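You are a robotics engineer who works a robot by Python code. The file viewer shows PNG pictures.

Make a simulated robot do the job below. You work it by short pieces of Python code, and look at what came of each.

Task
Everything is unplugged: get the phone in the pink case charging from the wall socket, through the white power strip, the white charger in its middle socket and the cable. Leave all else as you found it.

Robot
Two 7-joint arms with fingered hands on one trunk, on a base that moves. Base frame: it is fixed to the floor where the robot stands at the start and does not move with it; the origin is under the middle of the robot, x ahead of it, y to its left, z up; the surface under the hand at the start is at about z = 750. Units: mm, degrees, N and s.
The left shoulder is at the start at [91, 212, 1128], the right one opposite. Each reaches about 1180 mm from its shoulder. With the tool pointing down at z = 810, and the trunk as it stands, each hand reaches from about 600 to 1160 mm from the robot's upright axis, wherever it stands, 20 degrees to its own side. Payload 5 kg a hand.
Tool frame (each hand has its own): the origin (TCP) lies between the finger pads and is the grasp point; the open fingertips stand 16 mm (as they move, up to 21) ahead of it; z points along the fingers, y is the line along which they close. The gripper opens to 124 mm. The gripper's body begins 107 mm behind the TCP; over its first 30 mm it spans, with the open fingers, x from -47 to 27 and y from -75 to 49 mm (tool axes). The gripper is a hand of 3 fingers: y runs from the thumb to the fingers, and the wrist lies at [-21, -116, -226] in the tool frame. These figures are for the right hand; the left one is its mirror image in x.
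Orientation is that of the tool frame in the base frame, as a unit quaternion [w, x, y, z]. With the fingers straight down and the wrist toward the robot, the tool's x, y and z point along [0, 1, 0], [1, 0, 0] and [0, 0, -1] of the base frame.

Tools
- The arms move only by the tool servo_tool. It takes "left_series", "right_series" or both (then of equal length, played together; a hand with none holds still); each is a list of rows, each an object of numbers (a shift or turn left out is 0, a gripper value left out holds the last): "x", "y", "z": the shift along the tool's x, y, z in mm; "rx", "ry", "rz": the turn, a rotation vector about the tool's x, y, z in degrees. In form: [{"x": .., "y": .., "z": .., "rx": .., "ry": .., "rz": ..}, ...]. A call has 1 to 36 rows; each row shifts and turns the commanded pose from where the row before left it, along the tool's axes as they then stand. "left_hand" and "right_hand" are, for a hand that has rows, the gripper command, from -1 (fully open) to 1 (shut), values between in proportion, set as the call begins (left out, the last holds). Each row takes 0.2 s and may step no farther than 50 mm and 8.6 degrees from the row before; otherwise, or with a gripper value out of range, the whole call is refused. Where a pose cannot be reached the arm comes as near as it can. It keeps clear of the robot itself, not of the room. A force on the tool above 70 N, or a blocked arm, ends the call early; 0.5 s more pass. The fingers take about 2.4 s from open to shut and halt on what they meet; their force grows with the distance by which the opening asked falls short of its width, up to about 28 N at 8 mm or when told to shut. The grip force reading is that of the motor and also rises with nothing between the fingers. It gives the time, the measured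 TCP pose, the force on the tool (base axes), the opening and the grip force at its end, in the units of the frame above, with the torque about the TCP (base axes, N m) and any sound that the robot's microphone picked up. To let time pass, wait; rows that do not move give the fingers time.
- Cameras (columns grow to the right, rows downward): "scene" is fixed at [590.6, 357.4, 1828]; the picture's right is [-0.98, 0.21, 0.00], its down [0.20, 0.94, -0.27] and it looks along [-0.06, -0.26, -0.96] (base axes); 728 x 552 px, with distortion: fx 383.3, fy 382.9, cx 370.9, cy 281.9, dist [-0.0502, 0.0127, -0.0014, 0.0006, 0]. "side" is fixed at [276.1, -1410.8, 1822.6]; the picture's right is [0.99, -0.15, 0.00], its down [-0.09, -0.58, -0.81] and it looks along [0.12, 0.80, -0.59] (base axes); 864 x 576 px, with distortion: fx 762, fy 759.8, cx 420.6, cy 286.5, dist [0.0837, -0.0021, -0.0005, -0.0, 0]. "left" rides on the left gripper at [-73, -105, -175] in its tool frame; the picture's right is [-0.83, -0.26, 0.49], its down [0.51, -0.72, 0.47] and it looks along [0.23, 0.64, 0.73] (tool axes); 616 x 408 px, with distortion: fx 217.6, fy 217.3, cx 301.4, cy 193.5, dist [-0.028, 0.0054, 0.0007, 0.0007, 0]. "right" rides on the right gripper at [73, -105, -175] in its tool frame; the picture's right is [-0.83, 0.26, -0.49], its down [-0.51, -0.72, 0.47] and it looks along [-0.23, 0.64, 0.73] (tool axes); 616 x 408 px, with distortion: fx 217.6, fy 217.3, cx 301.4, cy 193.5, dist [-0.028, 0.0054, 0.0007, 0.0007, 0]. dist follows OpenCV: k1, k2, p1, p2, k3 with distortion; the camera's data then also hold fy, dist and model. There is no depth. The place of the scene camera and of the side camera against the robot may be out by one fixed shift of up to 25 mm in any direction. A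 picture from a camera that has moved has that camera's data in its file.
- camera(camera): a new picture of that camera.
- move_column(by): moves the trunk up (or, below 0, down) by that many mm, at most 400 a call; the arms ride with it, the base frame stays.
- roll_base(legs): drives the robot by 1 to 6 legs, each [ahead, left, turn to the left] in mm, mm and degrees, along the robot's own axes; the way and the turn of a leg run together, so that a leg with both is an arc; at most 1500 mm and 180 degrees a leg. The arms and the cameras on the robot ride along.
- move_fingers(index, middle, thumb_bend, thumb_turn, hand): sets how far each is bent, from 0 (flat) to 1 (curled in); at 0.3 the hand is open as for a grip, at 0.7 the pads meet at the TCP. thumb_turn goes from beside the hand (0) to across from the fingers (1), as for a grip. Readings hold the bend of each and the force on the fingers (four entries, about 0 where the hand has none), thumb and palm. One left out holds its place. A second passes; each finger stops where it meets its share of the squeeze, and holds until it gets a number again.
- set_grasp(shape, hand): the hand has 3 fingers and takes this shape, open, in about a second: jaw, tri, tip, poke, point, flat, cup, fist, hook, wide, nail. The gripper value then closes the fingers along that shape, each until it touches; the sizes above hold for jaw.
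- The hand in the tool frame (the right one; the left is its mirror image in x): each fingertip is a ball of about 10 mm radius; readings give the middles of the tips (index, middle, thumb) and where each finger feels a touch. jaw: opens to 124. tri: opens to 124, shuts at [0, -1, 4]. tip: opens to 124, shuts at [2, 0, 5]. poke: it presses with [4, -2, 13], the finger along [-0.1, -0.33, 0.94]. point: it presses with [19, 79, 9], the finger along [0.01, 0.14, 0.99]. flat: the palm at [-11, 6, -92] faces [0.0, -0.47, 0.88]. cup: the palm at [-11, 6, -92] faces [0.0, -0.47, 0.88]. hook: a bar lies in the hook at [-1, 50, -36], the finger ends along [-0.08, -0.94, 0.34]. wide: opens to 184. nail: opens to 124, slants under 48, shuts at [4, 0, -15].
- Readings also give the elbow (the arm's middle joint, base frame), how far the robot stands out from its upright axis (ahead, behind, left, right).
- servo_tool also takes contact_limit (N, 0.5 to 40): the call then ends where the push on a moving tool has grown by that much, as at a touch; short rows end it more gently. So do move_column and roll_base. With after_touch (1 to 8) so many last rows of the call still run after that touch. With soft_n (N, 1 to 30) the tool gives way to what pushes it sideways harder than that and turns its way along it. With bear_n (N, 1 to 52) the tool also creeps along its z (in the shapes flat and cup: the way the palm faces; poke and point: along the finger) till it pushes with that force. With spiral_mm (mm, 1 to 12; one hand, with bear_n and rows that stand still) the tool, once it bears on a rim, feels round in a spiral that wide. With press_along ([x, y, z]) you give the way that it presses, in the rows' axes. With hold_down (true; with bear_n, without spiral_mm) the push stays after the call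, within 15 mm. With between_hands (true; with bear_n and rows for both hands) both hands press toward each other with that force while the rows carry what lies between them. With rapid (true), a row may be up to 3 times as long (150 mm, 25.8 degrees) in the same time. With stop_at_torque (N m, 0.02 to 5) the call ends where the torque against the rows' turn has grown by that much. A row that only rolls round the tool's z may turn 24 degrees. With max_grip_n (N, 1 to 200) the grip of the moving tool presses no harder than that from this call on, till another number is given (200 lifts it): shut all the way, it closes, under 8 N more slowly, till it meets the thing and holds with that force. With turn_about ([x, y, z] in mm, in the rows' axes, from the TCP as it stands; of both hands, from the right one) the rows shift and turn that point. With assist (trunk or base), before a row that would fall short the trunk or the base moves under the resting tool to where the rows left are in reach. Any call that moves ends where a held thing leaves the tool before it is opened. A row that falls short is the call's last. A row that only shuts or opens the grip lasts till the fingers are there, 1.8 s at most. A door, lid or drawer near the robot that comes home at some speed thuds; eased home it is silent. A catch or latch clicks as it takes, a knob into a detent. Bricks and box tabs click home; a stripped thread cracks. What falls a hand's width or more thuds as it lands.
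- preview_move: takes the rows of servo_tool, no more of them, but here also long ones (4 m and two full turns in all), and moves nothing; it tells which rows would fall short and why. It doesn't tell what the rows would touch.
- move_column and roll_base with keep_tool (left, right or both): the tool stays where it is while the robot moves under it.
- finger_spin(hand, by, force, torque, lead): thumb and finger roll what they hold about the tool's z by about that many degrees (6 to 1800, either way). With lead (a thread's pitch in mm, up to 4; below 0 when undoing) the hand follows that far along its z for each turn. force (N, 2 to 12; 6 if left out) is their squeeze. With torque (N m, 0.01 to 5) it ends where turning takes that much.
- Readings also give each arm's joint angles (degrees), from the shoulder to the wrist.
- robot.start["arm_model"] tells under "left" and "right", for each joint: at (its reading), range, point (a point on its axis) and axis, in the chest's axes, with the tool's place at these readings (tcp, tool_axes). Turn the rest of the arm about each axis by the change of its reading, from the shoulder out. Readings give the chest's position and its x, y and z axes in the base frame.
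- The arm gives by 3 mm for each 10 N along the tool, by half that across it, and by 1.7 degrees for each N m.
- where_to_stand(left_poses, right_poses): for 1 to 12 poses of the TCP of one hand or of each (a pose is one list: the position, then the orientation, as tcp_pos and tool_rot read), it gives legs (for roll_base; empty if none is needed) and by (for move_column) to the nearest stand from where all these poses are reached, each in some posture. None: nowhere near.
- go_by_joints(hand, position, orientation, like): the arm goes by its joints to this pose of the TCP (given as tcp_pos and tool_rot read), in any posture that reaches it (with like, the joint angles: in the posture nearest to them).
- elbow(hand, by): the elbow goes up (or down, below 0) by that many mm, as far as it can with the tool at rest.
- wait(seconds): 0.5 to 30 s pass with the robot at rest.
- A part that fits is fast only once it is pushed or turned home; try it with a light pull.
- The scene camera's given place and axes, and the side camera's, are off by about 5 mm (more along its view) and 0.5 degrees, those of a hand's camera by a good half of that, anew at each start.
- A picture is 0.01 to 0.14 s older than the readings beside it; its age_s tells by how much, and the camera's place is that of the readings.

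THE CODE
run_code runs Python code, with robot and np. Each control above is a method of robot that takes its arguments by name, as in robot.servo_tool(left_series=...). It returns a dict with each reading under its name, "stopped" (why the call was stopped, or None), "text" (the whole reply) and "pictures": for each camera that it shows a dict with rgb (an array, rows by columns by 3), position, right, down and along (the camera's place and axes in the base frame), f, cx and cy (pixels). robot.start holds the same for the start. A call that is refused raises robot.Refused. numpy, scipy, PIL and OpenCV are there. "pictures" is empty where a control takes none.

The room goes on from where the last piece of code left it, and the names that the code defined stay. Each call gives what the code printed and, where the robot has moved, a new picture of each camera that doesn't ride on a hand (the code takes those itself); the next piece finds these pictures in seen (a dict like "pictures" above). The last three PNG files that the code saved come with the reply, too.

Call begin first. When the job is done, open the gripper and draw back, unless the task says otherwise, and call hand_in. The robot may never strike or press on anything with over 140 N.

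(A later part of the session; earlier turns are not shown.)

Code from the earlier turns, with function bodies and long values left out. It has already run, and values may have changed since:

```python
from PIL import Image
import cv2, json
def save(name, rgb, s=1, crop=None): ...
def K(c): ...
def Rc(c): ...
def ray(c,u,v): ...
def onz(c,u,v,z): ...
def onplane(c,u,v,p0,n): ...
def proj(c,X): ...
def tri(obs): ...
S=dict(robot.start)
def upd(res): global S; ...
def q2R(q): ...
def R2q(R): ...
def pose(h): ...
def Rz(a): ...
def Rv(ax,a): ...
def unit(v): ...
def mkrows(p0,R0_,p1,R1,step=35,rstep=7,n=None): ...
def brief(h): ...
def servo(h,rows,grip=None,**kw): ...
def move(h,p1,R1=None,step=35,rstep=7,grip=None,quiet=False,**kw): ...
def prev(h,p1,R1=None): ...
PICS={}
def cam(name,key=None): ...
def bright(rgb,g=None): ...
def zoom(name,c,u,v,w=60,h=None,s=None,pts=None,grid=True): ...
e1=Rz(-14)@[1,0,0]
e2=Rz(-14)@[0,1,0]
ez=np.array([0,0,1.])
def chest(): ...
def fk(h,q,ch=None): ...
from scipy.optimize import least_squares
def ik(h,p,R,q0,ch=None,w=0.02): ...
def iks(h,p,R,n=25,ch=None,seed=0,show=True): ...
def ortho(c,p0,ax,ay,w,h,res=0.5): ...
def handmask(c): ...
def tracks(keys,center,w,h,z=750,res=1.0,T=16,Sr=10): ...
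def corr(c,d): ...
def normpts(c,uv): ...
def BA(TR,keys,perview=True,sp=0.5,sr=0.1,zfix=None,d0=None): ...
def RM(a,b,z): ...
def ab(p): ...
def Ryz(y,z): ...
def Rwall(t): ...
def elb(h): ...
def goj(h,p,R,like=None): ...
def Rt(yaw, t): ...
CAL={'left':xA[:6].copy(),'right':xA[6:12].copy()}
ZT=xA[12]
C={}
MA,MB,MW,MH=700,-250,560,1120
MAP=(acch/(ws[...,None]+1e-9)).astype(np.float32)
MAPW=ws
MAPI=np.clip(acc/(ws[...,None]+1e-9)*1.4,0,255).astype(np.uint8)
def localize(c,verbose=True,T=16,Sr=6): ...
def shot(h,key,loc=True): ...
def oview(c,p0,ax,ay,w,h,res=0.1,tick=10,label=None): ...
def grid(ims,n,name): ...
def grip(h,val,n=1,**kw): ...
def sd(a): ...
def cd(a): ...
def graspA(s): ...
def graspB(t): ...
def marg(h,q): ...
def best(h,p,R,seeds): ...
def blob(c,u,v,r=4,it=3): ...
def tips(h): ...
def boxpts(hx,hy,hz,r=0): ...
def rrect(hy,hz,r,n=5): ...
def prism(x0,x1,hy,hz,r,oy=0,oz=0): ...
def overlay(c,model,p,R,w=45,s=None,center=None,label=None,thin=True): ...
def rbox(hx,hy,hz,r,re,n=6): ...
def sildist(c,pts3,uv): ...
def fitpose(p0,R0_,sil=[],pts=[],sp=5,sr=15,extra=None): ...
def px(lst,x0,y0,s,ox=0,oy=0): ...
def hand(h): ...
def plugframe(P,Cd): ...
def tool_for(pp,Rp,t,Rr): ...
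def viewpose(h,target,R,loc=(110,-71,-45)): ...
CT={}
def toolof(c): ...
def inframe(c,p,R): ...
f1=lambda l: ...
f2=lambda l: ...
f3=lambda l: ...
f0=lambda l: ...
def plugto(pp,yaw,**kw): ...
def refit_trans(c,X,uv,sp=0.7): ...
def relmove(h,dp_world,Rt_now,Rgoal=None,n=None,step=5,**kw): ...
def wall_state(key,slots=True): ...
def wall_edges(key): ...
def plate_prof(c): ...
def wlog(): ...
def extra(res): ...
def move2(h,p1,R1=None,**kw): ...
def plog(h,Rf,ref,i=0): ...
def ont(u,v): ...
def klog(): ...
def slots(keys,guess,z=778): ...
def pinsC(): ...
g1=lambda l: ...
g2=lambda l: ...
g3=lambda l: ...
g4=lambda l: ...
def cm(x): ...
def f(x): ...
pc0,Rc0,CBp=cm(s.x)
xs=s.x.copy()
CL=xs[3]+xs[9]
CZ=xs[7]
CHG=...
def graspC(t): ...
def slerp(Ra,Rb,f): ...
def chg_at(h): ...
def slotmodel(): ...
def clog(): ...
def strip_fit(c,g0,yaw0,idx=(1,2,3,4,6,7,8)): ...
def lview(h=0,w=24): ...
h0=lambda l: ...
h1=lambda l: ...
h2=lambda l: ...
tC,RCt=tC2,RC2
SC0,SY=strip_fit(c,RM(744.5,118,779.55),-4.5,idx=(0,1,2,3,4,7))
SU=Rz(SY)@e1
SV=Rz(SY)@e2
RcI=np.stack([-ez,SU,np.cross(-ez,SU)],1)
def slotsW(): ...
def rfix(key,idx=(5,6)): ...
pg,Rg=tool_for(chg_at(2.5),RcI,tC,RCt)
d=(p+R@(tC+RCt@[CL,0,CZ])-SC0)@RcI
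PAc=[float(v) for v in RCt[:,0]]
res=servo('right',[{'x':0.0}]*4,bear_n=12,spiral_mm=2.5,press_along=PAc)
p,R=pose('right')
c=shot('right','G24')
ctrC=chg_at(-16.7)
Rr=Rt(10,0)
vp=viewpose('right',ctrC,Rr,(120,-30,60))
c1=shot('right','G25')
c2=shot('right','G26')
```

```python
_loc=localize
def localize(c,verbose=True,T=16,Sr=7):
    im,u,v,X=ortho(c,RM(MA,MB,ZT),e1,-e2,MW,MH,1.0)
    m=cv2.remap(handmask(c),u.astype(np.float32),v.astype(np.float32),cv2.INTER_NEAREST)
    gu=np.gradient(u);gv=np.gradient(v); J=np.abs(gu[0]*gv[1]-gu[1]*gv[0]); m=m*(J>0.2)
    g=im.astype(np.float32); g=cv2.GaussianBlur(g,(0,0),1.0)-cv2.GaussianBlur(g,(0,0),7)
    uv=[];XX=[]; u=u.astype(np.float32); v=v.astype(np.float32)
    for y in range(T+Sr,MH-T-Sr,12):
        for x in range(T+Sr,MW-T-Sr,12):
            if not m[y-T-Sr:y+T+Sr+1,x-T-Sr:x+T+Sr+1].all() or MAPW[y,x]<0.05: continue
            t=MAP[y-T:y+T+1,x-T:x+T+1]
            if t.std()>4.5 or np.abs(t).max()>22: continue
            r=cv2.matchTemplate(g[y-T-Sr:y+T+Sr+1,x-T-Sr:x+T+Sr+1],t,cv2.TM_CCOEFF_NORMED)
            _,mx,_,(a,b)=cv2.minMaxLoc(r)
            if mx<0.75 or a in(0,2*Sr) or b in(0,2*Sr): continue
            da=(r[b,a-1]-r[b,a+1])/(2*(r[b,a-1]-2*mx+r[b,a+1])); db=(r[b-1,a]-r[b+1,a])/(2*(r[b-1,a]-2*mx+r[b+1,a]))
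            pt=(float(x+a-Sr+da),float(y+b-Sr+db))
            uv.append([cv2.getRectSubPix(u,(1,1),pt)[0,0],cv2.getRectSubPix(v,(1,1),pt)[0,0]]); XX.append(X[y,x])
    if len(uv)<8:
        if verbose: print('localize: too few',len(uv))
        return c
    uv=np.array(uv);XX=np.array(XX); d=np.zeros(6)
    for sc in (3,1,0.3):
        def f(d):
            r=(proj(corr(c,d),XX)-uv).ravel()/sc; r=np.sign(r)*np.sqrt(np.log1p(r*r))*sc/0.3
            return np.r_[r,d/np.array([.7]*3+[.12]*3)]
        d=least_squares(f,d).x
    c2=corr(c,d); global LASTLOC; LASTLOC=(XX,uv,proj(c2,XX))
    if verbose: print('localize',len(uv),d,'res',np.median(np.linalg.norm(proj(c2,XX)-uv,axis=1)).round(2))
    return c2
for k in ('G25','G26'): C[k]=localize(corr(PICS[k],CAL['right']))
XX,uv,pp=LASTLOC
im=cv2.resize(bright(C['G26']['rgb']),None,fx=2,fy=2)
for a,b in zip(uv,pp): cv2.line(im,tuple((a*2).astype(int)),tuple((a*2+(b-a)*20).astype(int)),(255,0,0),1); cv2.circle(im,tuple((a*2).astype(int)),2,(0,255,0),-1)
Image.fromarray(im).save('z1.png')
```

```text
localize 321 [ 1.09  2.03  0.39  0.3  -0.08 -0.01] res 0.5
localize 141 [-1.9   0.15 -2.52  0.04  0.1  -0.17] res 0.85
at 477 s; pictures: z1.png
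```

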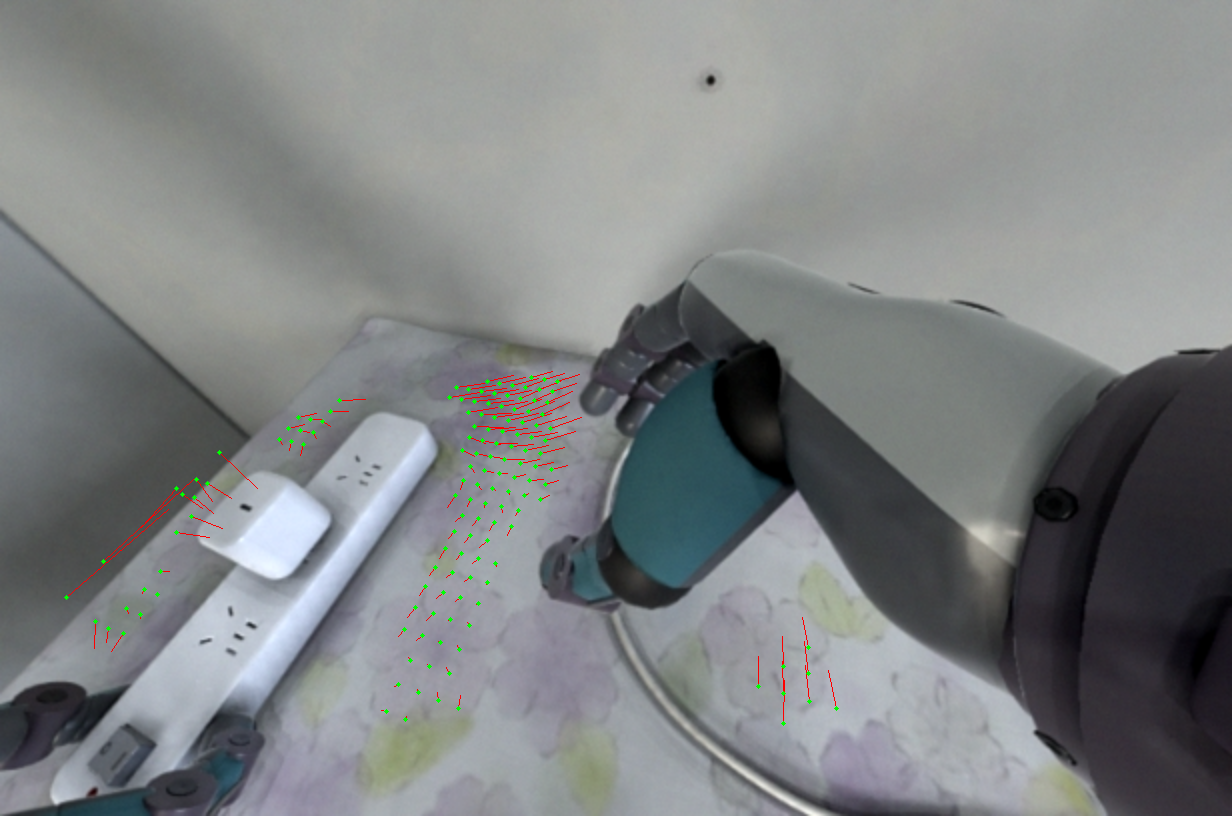

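```python
c=corr(PICS['G26'],CAL['right'])
s=least_squares(lambda d:(proj(corr(c,d),XX)-uv).ravel(),np.zeros(6),loss='soft_l1',f_scale=0.3); print(s.x,np.median(np.abs(s.fun)),s.status,s.nfev)
print(np.percentile(np.linalg.norm(proj(c,XX)-uv,axis=1),[10,50,90]), c['age_s'], c['f'])
upd(robot.wait(seconds=1)); c=shot('right','G27'); cl=shot('left','G28')
print(ab(c['position']),ab(C['G26']['position']))
a=oview(c,RM(800,50,ZT),e1,-e2,300,300,0.5,tick=50); b=cv2.resize(MAPI[MH//2-(200-MB):MH//2-(-100-MB),650-MA+MW//2:950-MA+MW//2],None,fx=2,fy=2)
grid([a,b],2,'z1.png')
```

```text
[-3.33 -1.79 -3.43 -0.22  0.45 -0.32] 0.402380195702591 2 9
[0.2  1.03 2.62] 0.046 217.6
localize 143 [-1.84 -0.01 -2.2   0.05  0.08 -0.18] res 0.78
localize 149 [ 2.11 -2.24 -3.27 -0.52 -0.31 -0.11] res 0.17
[ 692.73  -85.8  1013.21] [ 692.25  -86.07 1013.44]
at 478 s; pictures: scene, side, z1.png
```

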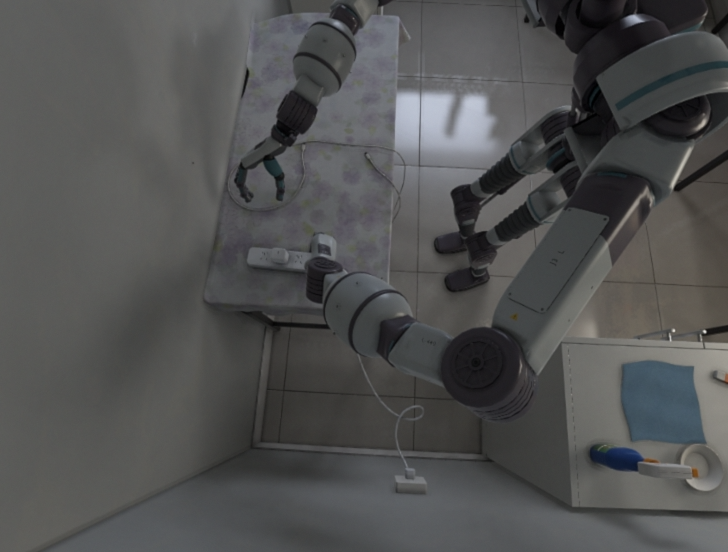

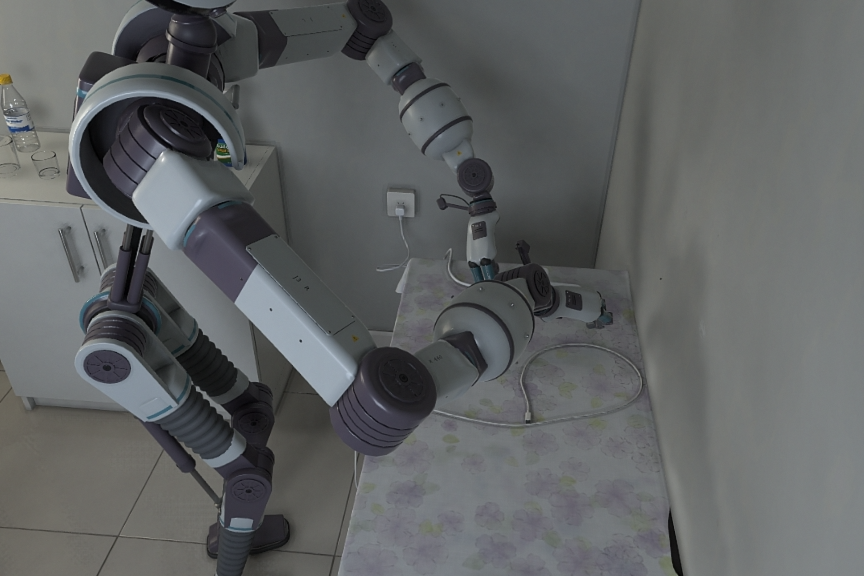

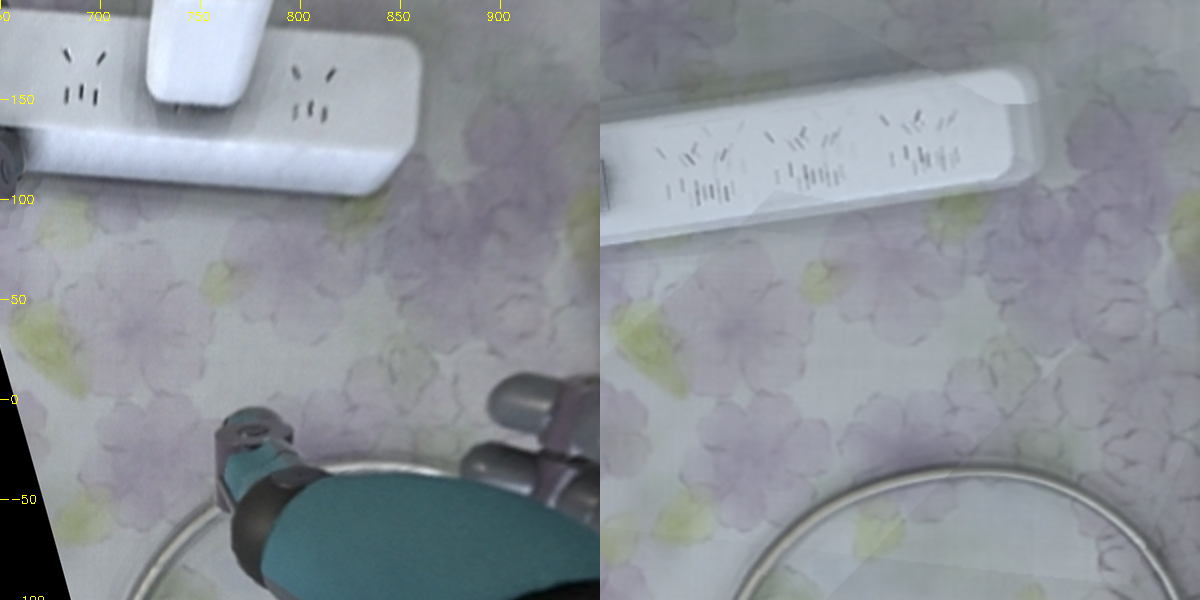

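```python
c1=corr(PICS['G25'],CAL['right']); c2=corr(PICS['G26'],CAL['right'])
k0=lambda l:px(l,53,168,6); k1=lambda l:px(l,93,211,6,600,0)
print(np.round(proj(C['G25'],ctrC))-50,np.round(proj(C['G26'],ctrC))-50)
grid([oview(k,RM(745,125,779.55),e1,-e2,200,80,0.18) for k in (c1,c2)],1,'z2.png')
```

```text
[ 53. 168.] [ 93. 211.]
at 478 s; pictures: z2.png
```

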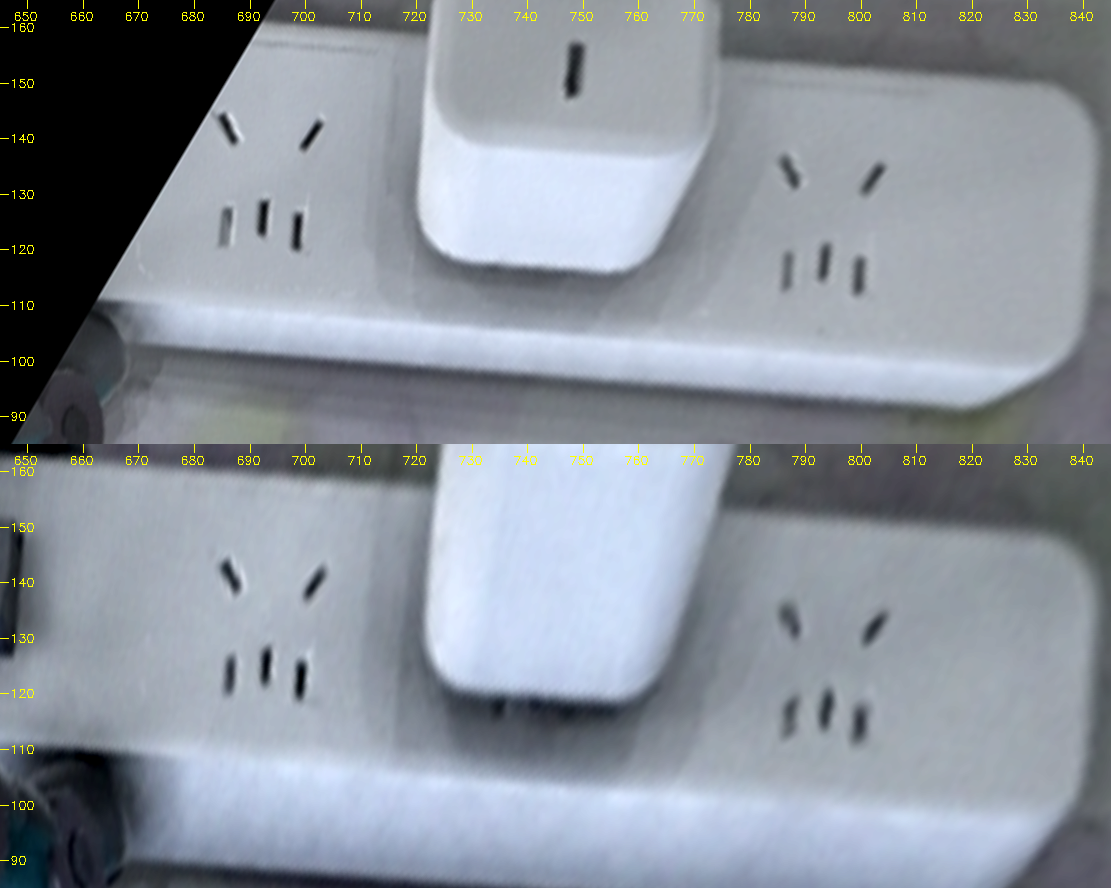

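```python
SC0,SY=strip_fit(c1,RM(741.8,119.8,779.55),-4.5,idx=(5,6,7,8))
SU=Rz(SY)@e1; SV=Rz(SY)@e2; RcI=np.stack([-ez,SU,np.cross(-ez,SU)],1)
def onstrip(c,idx=(5,6,7,8)):
    X=slotsW()[list(idx)]; uv=np.array([blob(c,*q,r=6) for q in proj(c,X)]); return refit_trans(c,X,uv)
c2=onstrip(c2)
sil=[(c1,CBp,k0([(30,180),(150,125),(270,86),(340,97),(400,140),(450,210),(475,275),(486,325),(470,368),(380,425),(260,490),(200,503),(140,475),(50,385)])),
     (c2,CBp,k1([(830,146),(770,172),(690,255),(636,335),(650,368),(760,425),(860,474),(900,462),(960,390),(1035,295),(1020,250),(940,190),(890,160)]))]
pts=[(c1,[-xs[3],0,xs[8]],k0((229,241))),(c2,[-xs[3],0,xs[8]],k1((779,256)))]
pcF,RcF=fitpose(chg_at(-16.7),RcI,sil,pts)
print('pin root rel slot (down,S,T)',(pcF+RcF@[xs[3],0,CZ]-SC0)@RcI,'back edge',(pcF+RcF@[xs[3],0,-xs[5]]-SC0)@RcI)
grid([overlay(k,CHG,pcF,RcF,50,6) for k in (c1,c2)],2,'z1.png')
```

```text
strip [741.01 119.96 779.55] -4.596471551920992 [ 0.13 -0.14  0.1  -0.09 -0.41  0.35 -0.24  0.26]
cam shift [-0.46  1.    0.01] res [-0.09 -0.03 -0.06 -0.17  0.03  0.34  0.1  -0.07]
fit d [-4.91 -0.16 -1.52] rot [ 0.77 -3.67  0.71] sd [0.23 0.31 0.55 1.22 0.7  0.47] rms 1.22
pin root rel slot (down,S,T) [-5.59 -0.05 -0.24] back edge [ -3.91   0.32 -26.53]
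at 478 s; pictures: z1.png
```

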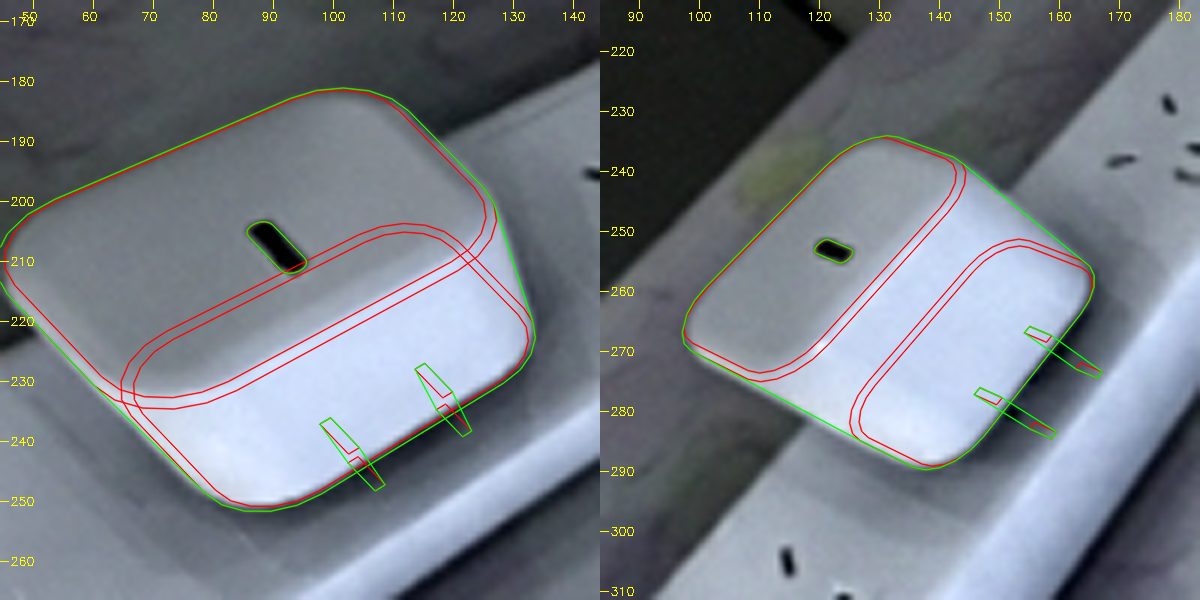

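```python
yk=Rz(70)@e1; Rk=Rv(yk,1)@Ryz(yk,-ez)
Rk=Ryz(yk,-ez*cd(15)+Ryz(yk,-ez)[:,0]*sd(15))
knR=np.array([-13.5,25.5,-37]); top=pcF+RcF@[-xs[3],0,6]; print(ab(top))
pk=top+11*ez-Rk@knR
m,q=best('right',pk,Rk,[S['right_joint angles']]); print(m,q,ab(fk('right',q)[2]).round(0)[3:],'cam',ab(pk+Rk@CT['right'][0]))
move('right',RM(790,-30,900),Rt(20,0),step=20,rstep=5,contact_limit=5,quiet=True)
upd(robot.set_grasp(shape='fist',hand='right')); upd(robot.wait(seconds=1.5)); print(S['right_fingertips'],S['right_bend'])
move('right',pk+[0,0,70]-40*e2,Rk,step=20,rstep=5,contact_limit=5); 
move2('right',pk+[0,0,18],Rk,step=10,contact_limit=4); elb('right')
cl=shot('left','G29',False); save('l.png',cl['rgb'],2)
```

```text
[741.06 126.71 825.45]
47.85336305666608 [ 73.92  24.85 -70.68  81.18  76.64 -51.74  -6.4 ] [[ 535. -413. 1056.]
 [ 621. -298. 1031.]
 [ 745.  -25. 1017.]
 [ 746.   10.  974.]] cam [655.71  18.59 989.24]
[[8.0, -6.5, -69.2], [-14.2, -7.7, -69.5], [27.6, 19.9, -23.3]] [1.0, 1.0, 0.84, 0.83]
right t 490.7 p [ 706.5 -103.1  875.5] y [ 0.56  0.83 -0.  ] z [-0.22  0.14 -0.96] F [0.0, -0.2, 1.0] w 0.0 g 0.0 J [90.3, 33.0, -88.7, 89.3, 90.1, -43.8, -1.7] el [445.7, -592.4, 1172.3] stop None
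   err [-0.52  0.54  1.29] 0.4
right t 494.2 p [717.2 -66.1 820.6] y [ 0.56  0.83 -0.  ] z [-0.22  0.14 -0.97] F [-0.3, -0.1, -0.2] w 0.0 g 0.0 J [87.3, 27.3, -89.9, 82.6, 88.3, -40.7, -3.0] el [456.7, -549.9, 1140.9] stop None
   err [ 0.5  -1.27 -1.61]
   elbow room [ 576.17 -423.08 1140.9 ]
at 494 s; pictures: scene, side, l.png
```

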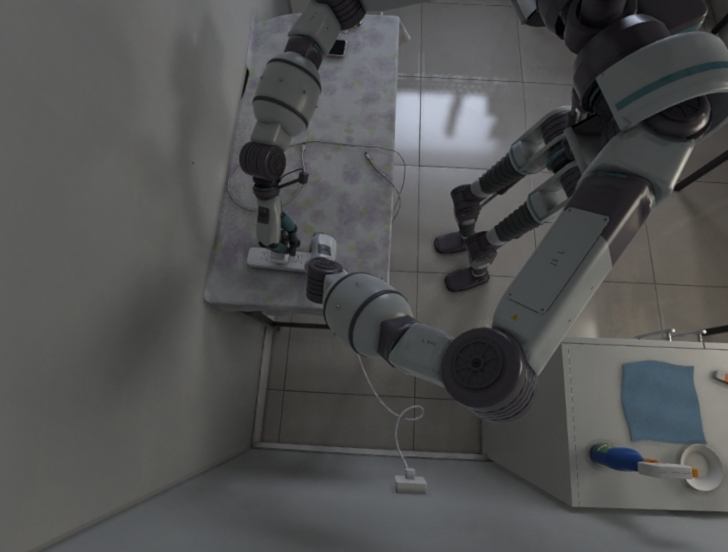

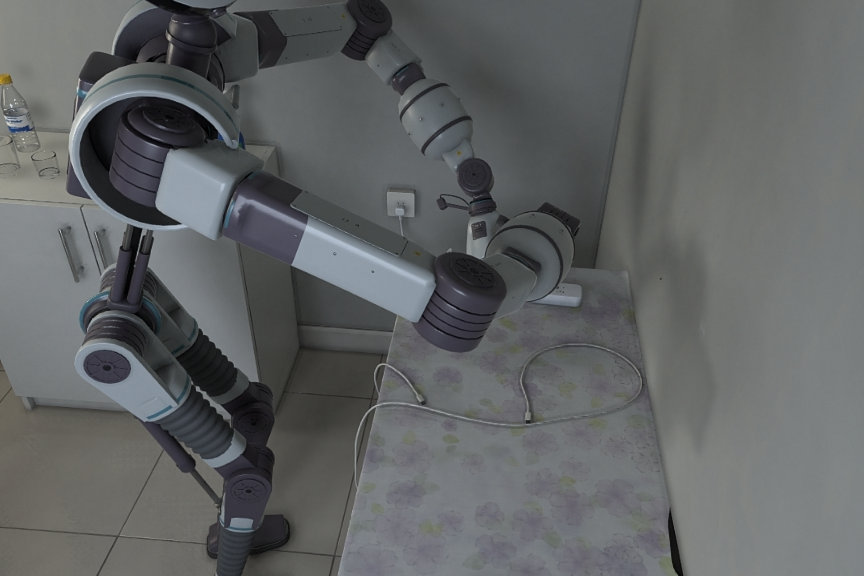

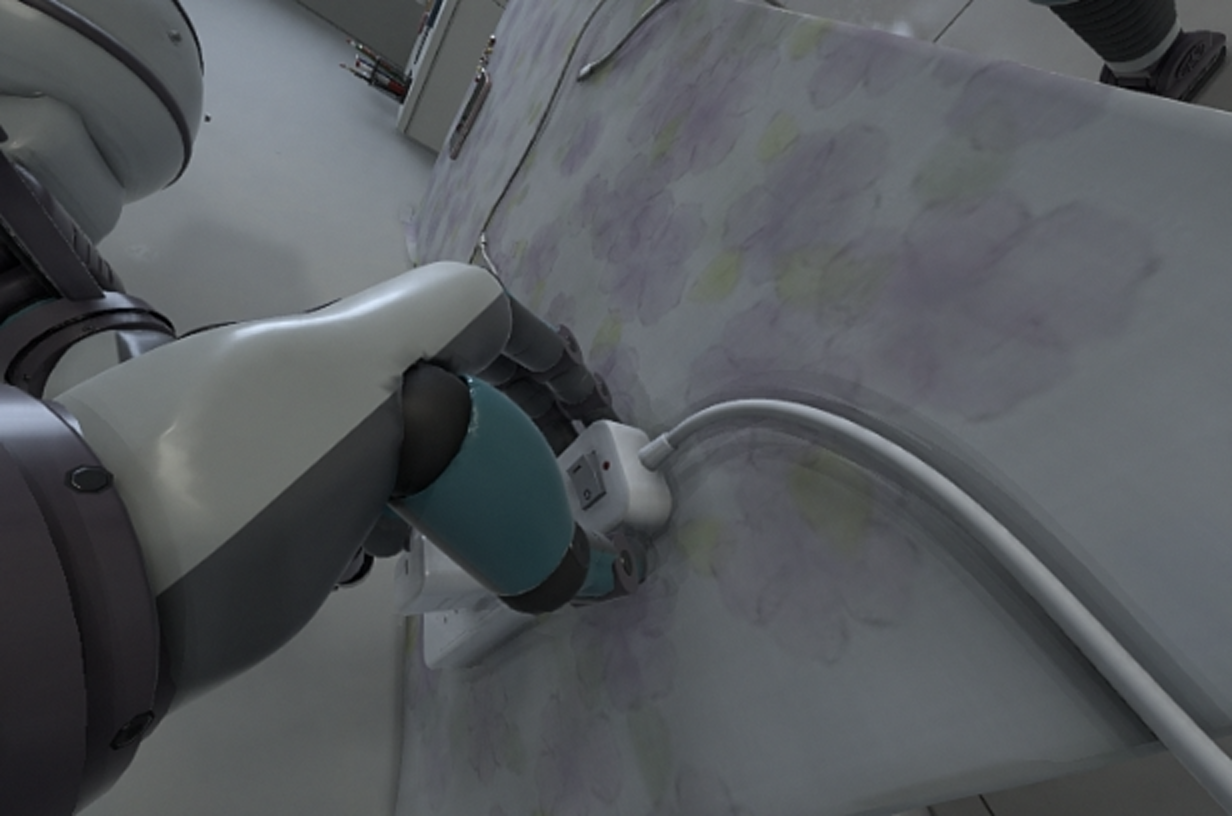

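```python
p,R=pose('right')
relmove('right',-26*ez,R,step=2,contact_limit=3); print(S['stopped'])
def klog():
    upd(robot.wait(seconds=0.5)); F=np.array(S['right_ft_force']); M=np.array(S['right_moment']); p,R=pose('right')
    k=p+R@knR-11*ez; r=''
    if F[2]>4:
        rz=(k-p)[2]/1000; rx=(rz*F[0]-M[1])/F[2]; ry=(M[0]+rz*F[1])/F[2]; r=(np.array([p[0]+1000*rx,p[1]+1000*ry,k[2]])-top)@RcI
    print('kn(down,S,T)',(k-top)@RcI,'F',F@RcI,'contact',r); return F@RcI
F=klog()
def lz(): 
    cl=shot('left','tmp',False); return overlay(cl,CHG,pcF,RcF,40,6)
ims=[lz()]
for i in range(5):
    relmove('right',-2.5*ez+np.clip(RcI@[0,F[1],F[2]]*0.3,-1,1),R); F=klog()
ims.append(lz()); grid(ims,2,'z1.png')
```

```text
stopped in row 12 (right hand): the force on the tool changed by as much as was asked; the commanded pose now lies on the row's line, as far along as the tool got
kn(down,S,T) [ 0.27 -0.14  1.59] F [-0.9  -0.41 -0.28] contact 
kn(down,S,T) [-0.66  1.13  0.2 ] F [-4.7   0.79 -1.11] contact [-0.66  6.6  -3.13]
kn(down,S,T) [ 0.26 -0.03 -1.2 ] F [-8.2 -0.7 -0.5] contact [ 0.26  3.87 -1.92]
kn(down,S,T) [ 0.21  0.84 -1.26] F [-13.8   -0.13  -0.38] contact [  0.21   8.99 -11.77]
kn(down,S,T) [ 0.87  0.59 -2.22] F [-15.8   -0.13  -1.96] contact [ 0.87  0.4  -2.66]
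kn(down,S,T) [ 0.56  1.1  -2.89] F [-19.8   -1.74  -0.15] contact [ 0.56  3.1  -2.93]
at 503 s; pictures: scene, side, z1.png
```

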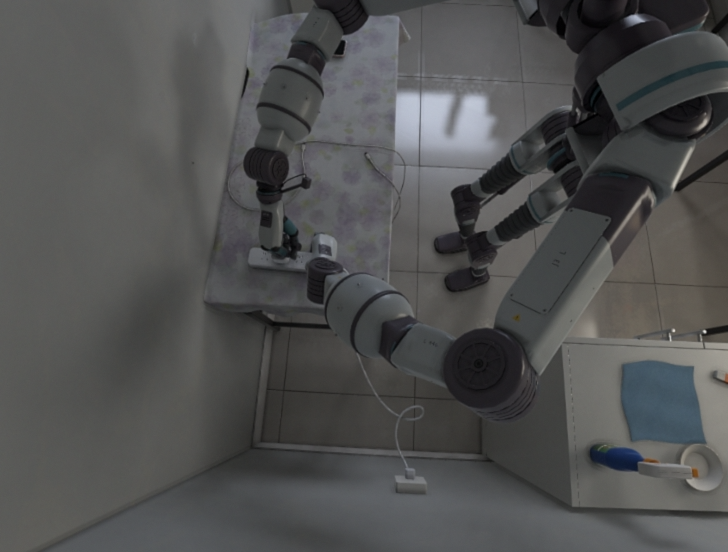

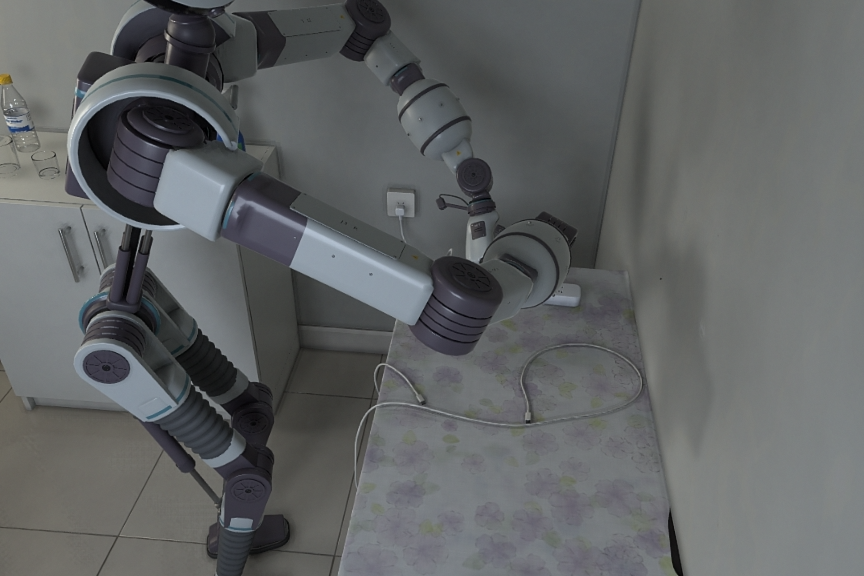

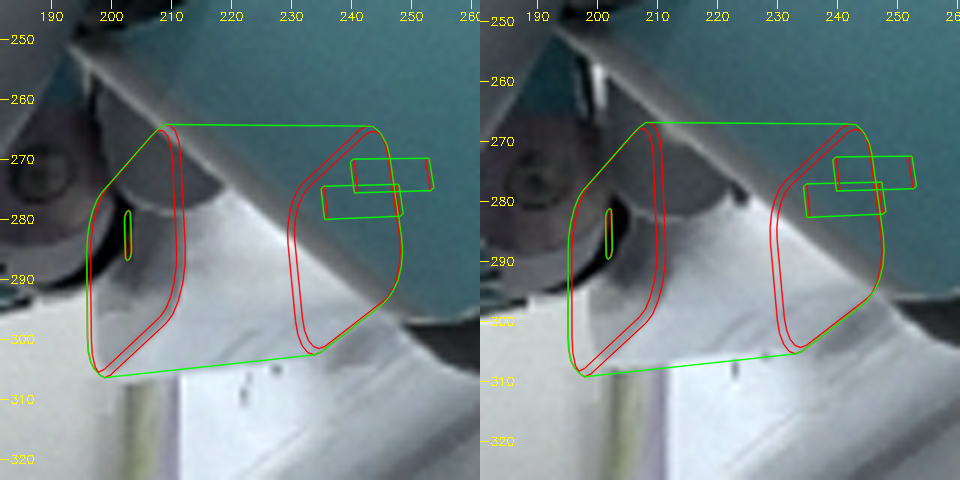

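```python
print(pose('right')); print(pose('left')); print(R); print(top)
print(S.keys())
```

```text
(array([719.5, -62.4, 802.8]), array([[-0.81,  0.56, -0.19],
       [ 0.54,  0.83,  0.15],
       [ 0.24,  0.02, -0.97]]))
(array([658.5, -25.9, 772.3]), array([[ 0.89, -0.3 ,  0.36],
       [-0.28, -0.95, -0.12],
       [ 0.37,  0.01, -0.93]]))
[[-0.8   0.56 -0.22]
 [ 0.54  0.83  0.14]
 [ 0.26 -0.   -0.97]]
[749.71 -56.33 825.45]
dict_keys(['stopped', 'text', 'clock', 'left_tcp_pos', 'left_tool_rot', 'left_ft_force', 'left_moment', 'left_width', 'left_gripper_force', 'left_shape', 'left_bend', 'left_finger forces', 'left_fingertips', 'left_joint angles', 'left_elbow', 'right_tcp_pos', 'right_tool_rot', 'right_ft_force', 'right_moment', 'right_width', 'right_gripper_force', 'right_shape', 'right_bend', 'right_finger forces', 'right_fingertips', 'right_joint angles', 'right_elbow', 'trunk travel left (down, up)', 'robot x, y, heading', 'stands out', 'chest position', 'chest axes', 'pictures', 'arm_model', "left joints allow a turn about the tool's z of", "right joints allow a turn about the tool's z of", 'left_mean force', 'right_mean force', 'right_touch', 'left_touch', 'the left tool went since the first touch', 'stopped in row 4 (left hand)', 'stopped in row 6 (left hand)', 'heard', 'stopped in row 5 (right hand)', 'the right tool went since the first touch', 'stopped in row 7 (right hand)', 'stopped in row 4 (right hand)', 'stopped in row 12 (right hand)'])
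at 503 s; pictures: none, as the robot has not moved
```

```python
F=klog()
Tdir=RcI[:,2]; Sdir=RcI[:,1]
print(RcI)
for i in range(3):
    R=pose('right')[1]
    relmove('right',-2.8*ez+1.3*Tdir,R); F=klog()
    if S['stopped'] or abs(F[0])>40: break
print(S['text'][-900:])
```

```text
kn(down,S,T) [ 0.48  1.17 -2.49] F [-19.4   -2.75   0.29] contact [ 0.48  3.94 -3.49]
[[-0.    0.95 -0.32]
 [-0.   -0.32 -0.95]
 [-1.    0.    0.  ]]
kn(down,S,T) [ 0.25  0.64 -1.81] F [-23.6   -1.99  -0.6 ] contact [ 0.25  1.71 -2.23]
kn(down,S,T) [ 0.5   1.08 -1.35] F [-27.5   -3.93  -2.58] contact [ 0.5   5.05 -3.37]
kn(down,S,T) [ 1.98  0.26 -0.4 ] F [-30.    -4.03  -4.76] contact [ 1.98  3.08 -2.8 ]
s: [103.6, 44.7, -122.7, 96.1, -49.2, 21.9, 78.5]
left_elbow: [408.0, 377.4, 1251.4]
right_tcp_pos: [718.6, -64.4, 800.7]
right_tool_rot: [-0.106, 0.284, 0.952, 0.05]
right_ft_force: [-2.3, 5.8, 30.0]
right_mean force: [-1.8, 4.39, 30.78]
right_moment: [0.16, -1.1, 0.18]
right_width: 0.0
right_gripper_force: 0.1
right_shape: fist
right_bend: [1.0, 1.0, 0.84, 0.83]
right_finger forces: [0.0, 30.4, 0.0, 0.0, 0.1, 0.0]
right_fingertips: [[8.0, -6.5, -69.2], [-13.4, -9.0, -70.0], [27.6, 19.9, -23.3]]
right_touch: [-, [-16.9, 26.0, -27.9], -]
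right_joint angles: [85.5, 26.9, -90.2, 81.3, 87.2, -37.5, -5.3]
right_elbow: [454.5, -543.1, 1127.1]
trunk travel left (down, up): [-498.0, 66.0]
robot x, y, heading: [-0.4, -147.0, -0.1]
stands out: [791.0, 260.0, 623.0, 477.0]
chest position: [29.9, -148.9, 1318.0]
chest axes: [[0.9414, -0.0001, -0.3373], [0.0, 1.0, -0.0002], [0.3373, 0.0002, 0.9414]]
at 507 s; pictures: scene, side
```

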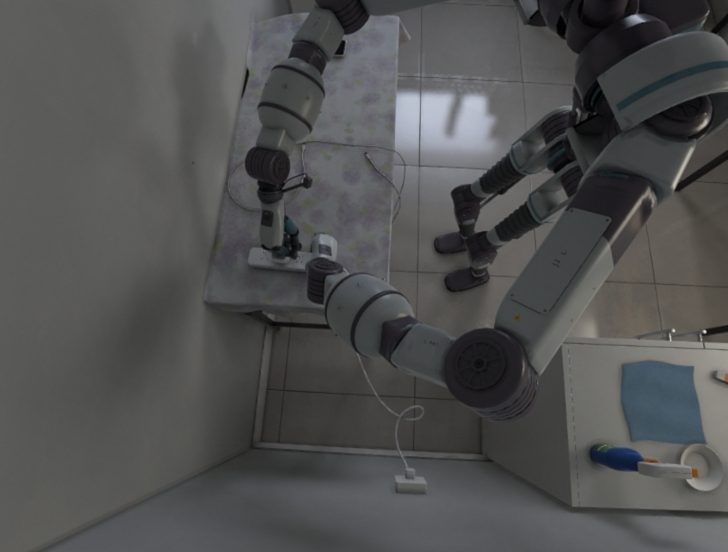

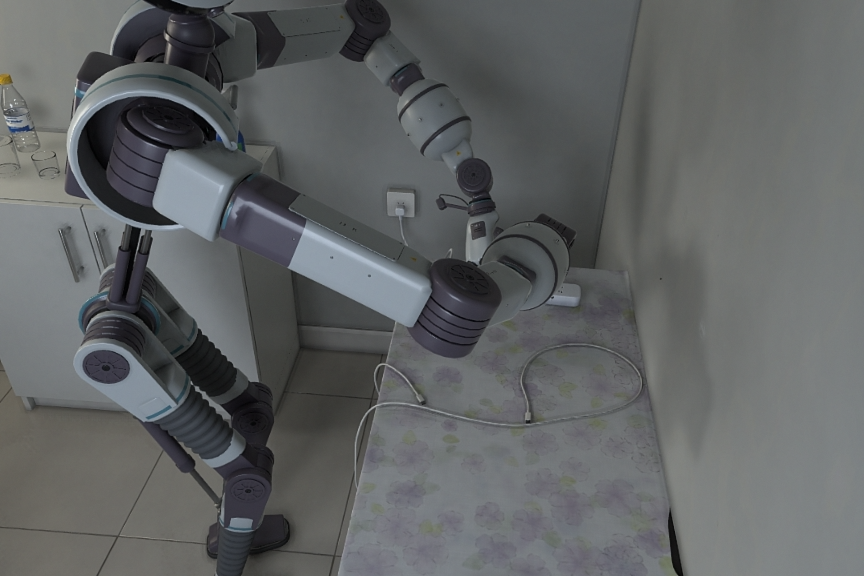

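```python
for i in range(5):
    R=pose('right')[1]
    relmove('right',-2.8*ez+0.3*Tdir-0.4*Sdir,R); F=klog()
    if 'heard' in S['text']: print([l for l in S['text'].split('\n') if 'heard' in l])
    if S['stopped'] or abs(F[0])>39: break
```

```text
kn(down,S,T) [4.84 0.43 0.3 ] F [-31.5   -1.01   0.76] contact [4.84 2.36 1.08]
kn(down,S,T) [4.12 0.95 0.9 ] F [-34.5   -2.3    1.62] contact [ 4.12  2.35 -1.67]
kn(down,S,T) [3.5  1.56 1.8 ] F [-39.6   -2.93   2.57] contact [ 3.5   3.83 -0.5 ]
at 510 s; pictures: scene, side
```

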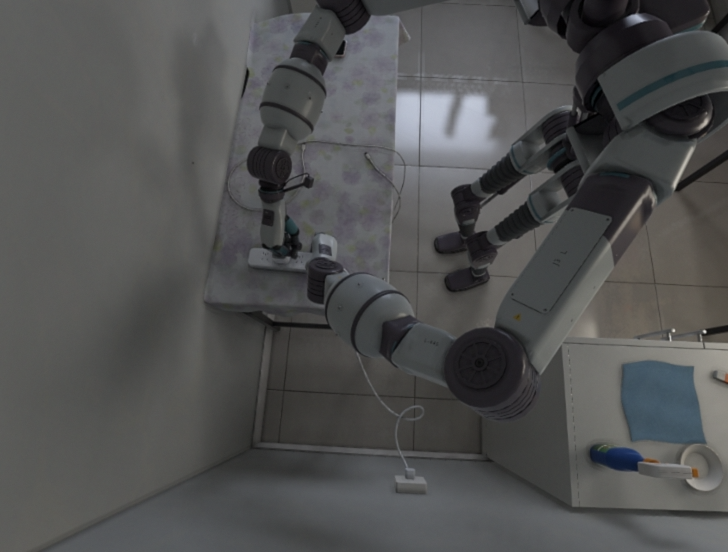

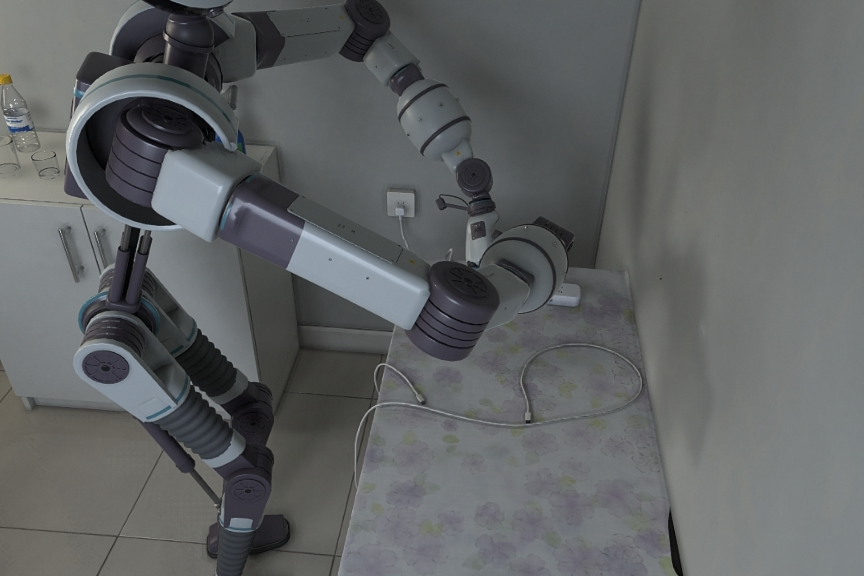

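```python
R=pose('right')[1]
relmove('right',-2.8*ez,R); F=klog()
c=shot('left','Lk1',loc=False); save(c['rgb'],'a.png') if False else None
for i in range(3):
    R=pose('right')[1]
    relmove('right',10*ez-1.5*Tdir,R); F=klog()
relmove('right',30*ez,pose('right')[1],step=15); brief('right')
```

```text
kn(down,S,T) [3.22 1.09 1.54] F [-44.8   -0.43   3.1 ] contact [ 3.22  3.63 -0.76]
kn(down,S,T) [4.16 0.21 1.97] F [-27.7   -1.13   3.54] contact [ 4.16  1.41 -1.56]
kn(down,S,T) [4.79 0.28 0.09] F [-14.     1.12   3.  ] contact [ 4.79 -2.2  -0.12]
kn(down,S,T) [ 1.73 -0.46 -1.32] F [0.4  0.25 0.13] contact 
right t 516.5 p [716.4 -63.5 833.1] y [ 0.56  0.83 -0.  ] z [-0.21  0.14 -0.97] F [-0.1, -0.4, -0.3] w 0.0 g 0.0 J [87.9, 27.4, -89.7, 83.4, 87.9, -41.3, -2.0] el [459.4, -551.1, 1148.2] stop None
at 516 s; pictures: scene, side
```

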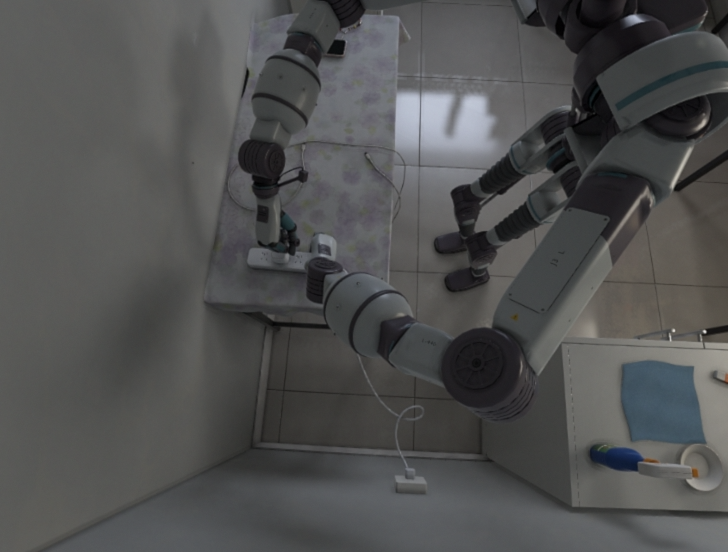

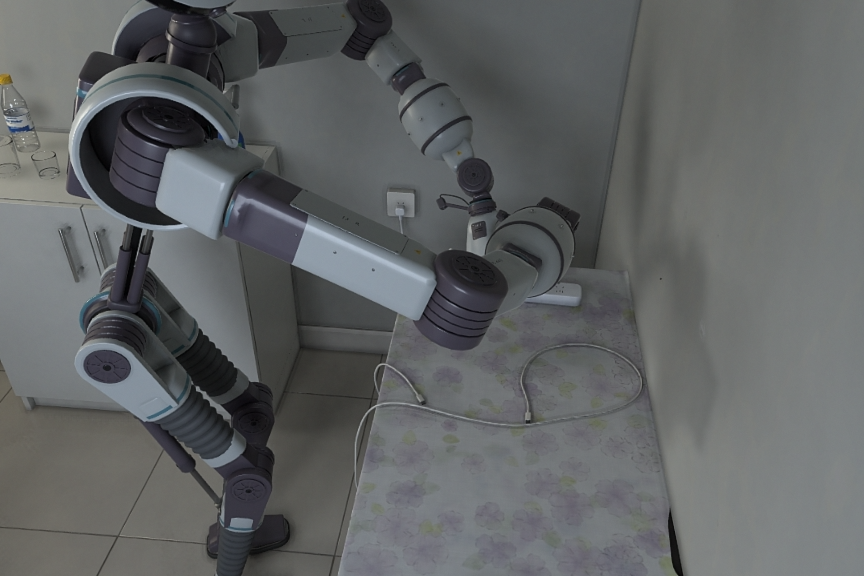

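```python
p,R=pose('right')
move('right',RM(790,20,900),R,quiet=True)
upd(robot.set_grasp(shape='tip',hand='right')); upd(robot.wait(seconds=1.0))
move('right',RM(830,-10,850),Rt(0,0)); 
c=shot('right','Q1',loc=False)
move('right',RM(800,-40,830),Rt(0,35)); 
c2=shot('right','Q2',loc=False)
ims=[overlay(C[k],CHG,chg_at(-16.7),RcI,w=45,s=7,label=k) for k in ['Q1','Q2']]
Image.fromarray(np.hstack(ims)).save('a.png')
save('b.png',np.vstack([bright(C['Q1']['rgb']),bright(C['Q2']['rgb'])]),1.5)
```

```text
right t 522.0 p [ 803.4 -213.   850.3] y [ 1. -0.  0.] z [ 0.  0. -1.] F [0.6, 0.3, 1.5] w 117.0 g 0.1 J [91.0, 33.5, -91.8, 92.3, 37.5, -63.4, 73.2] el [445.9, -597.0, 1170.8] stop None
   err [ 0.47 -2.5   0.3 ] 0.3
right t 523.8 p [ 766.6 -232.6  830.1] y [0.82 0.01 0.57] z [ 0.57  0.   -0.82] F [0.5, -0.9, 0.3] w 117.0 g 0.1 J [77.6, 39.6, -95.2, 104.6, -19.0, -67.1, 101.5] el [379.7, -636.9, 1098.9] stop None
   err [ 0.04 -0.25  0.1 ] 0.41
at 524 s; pictures: scene, side, a.png, b.png
```

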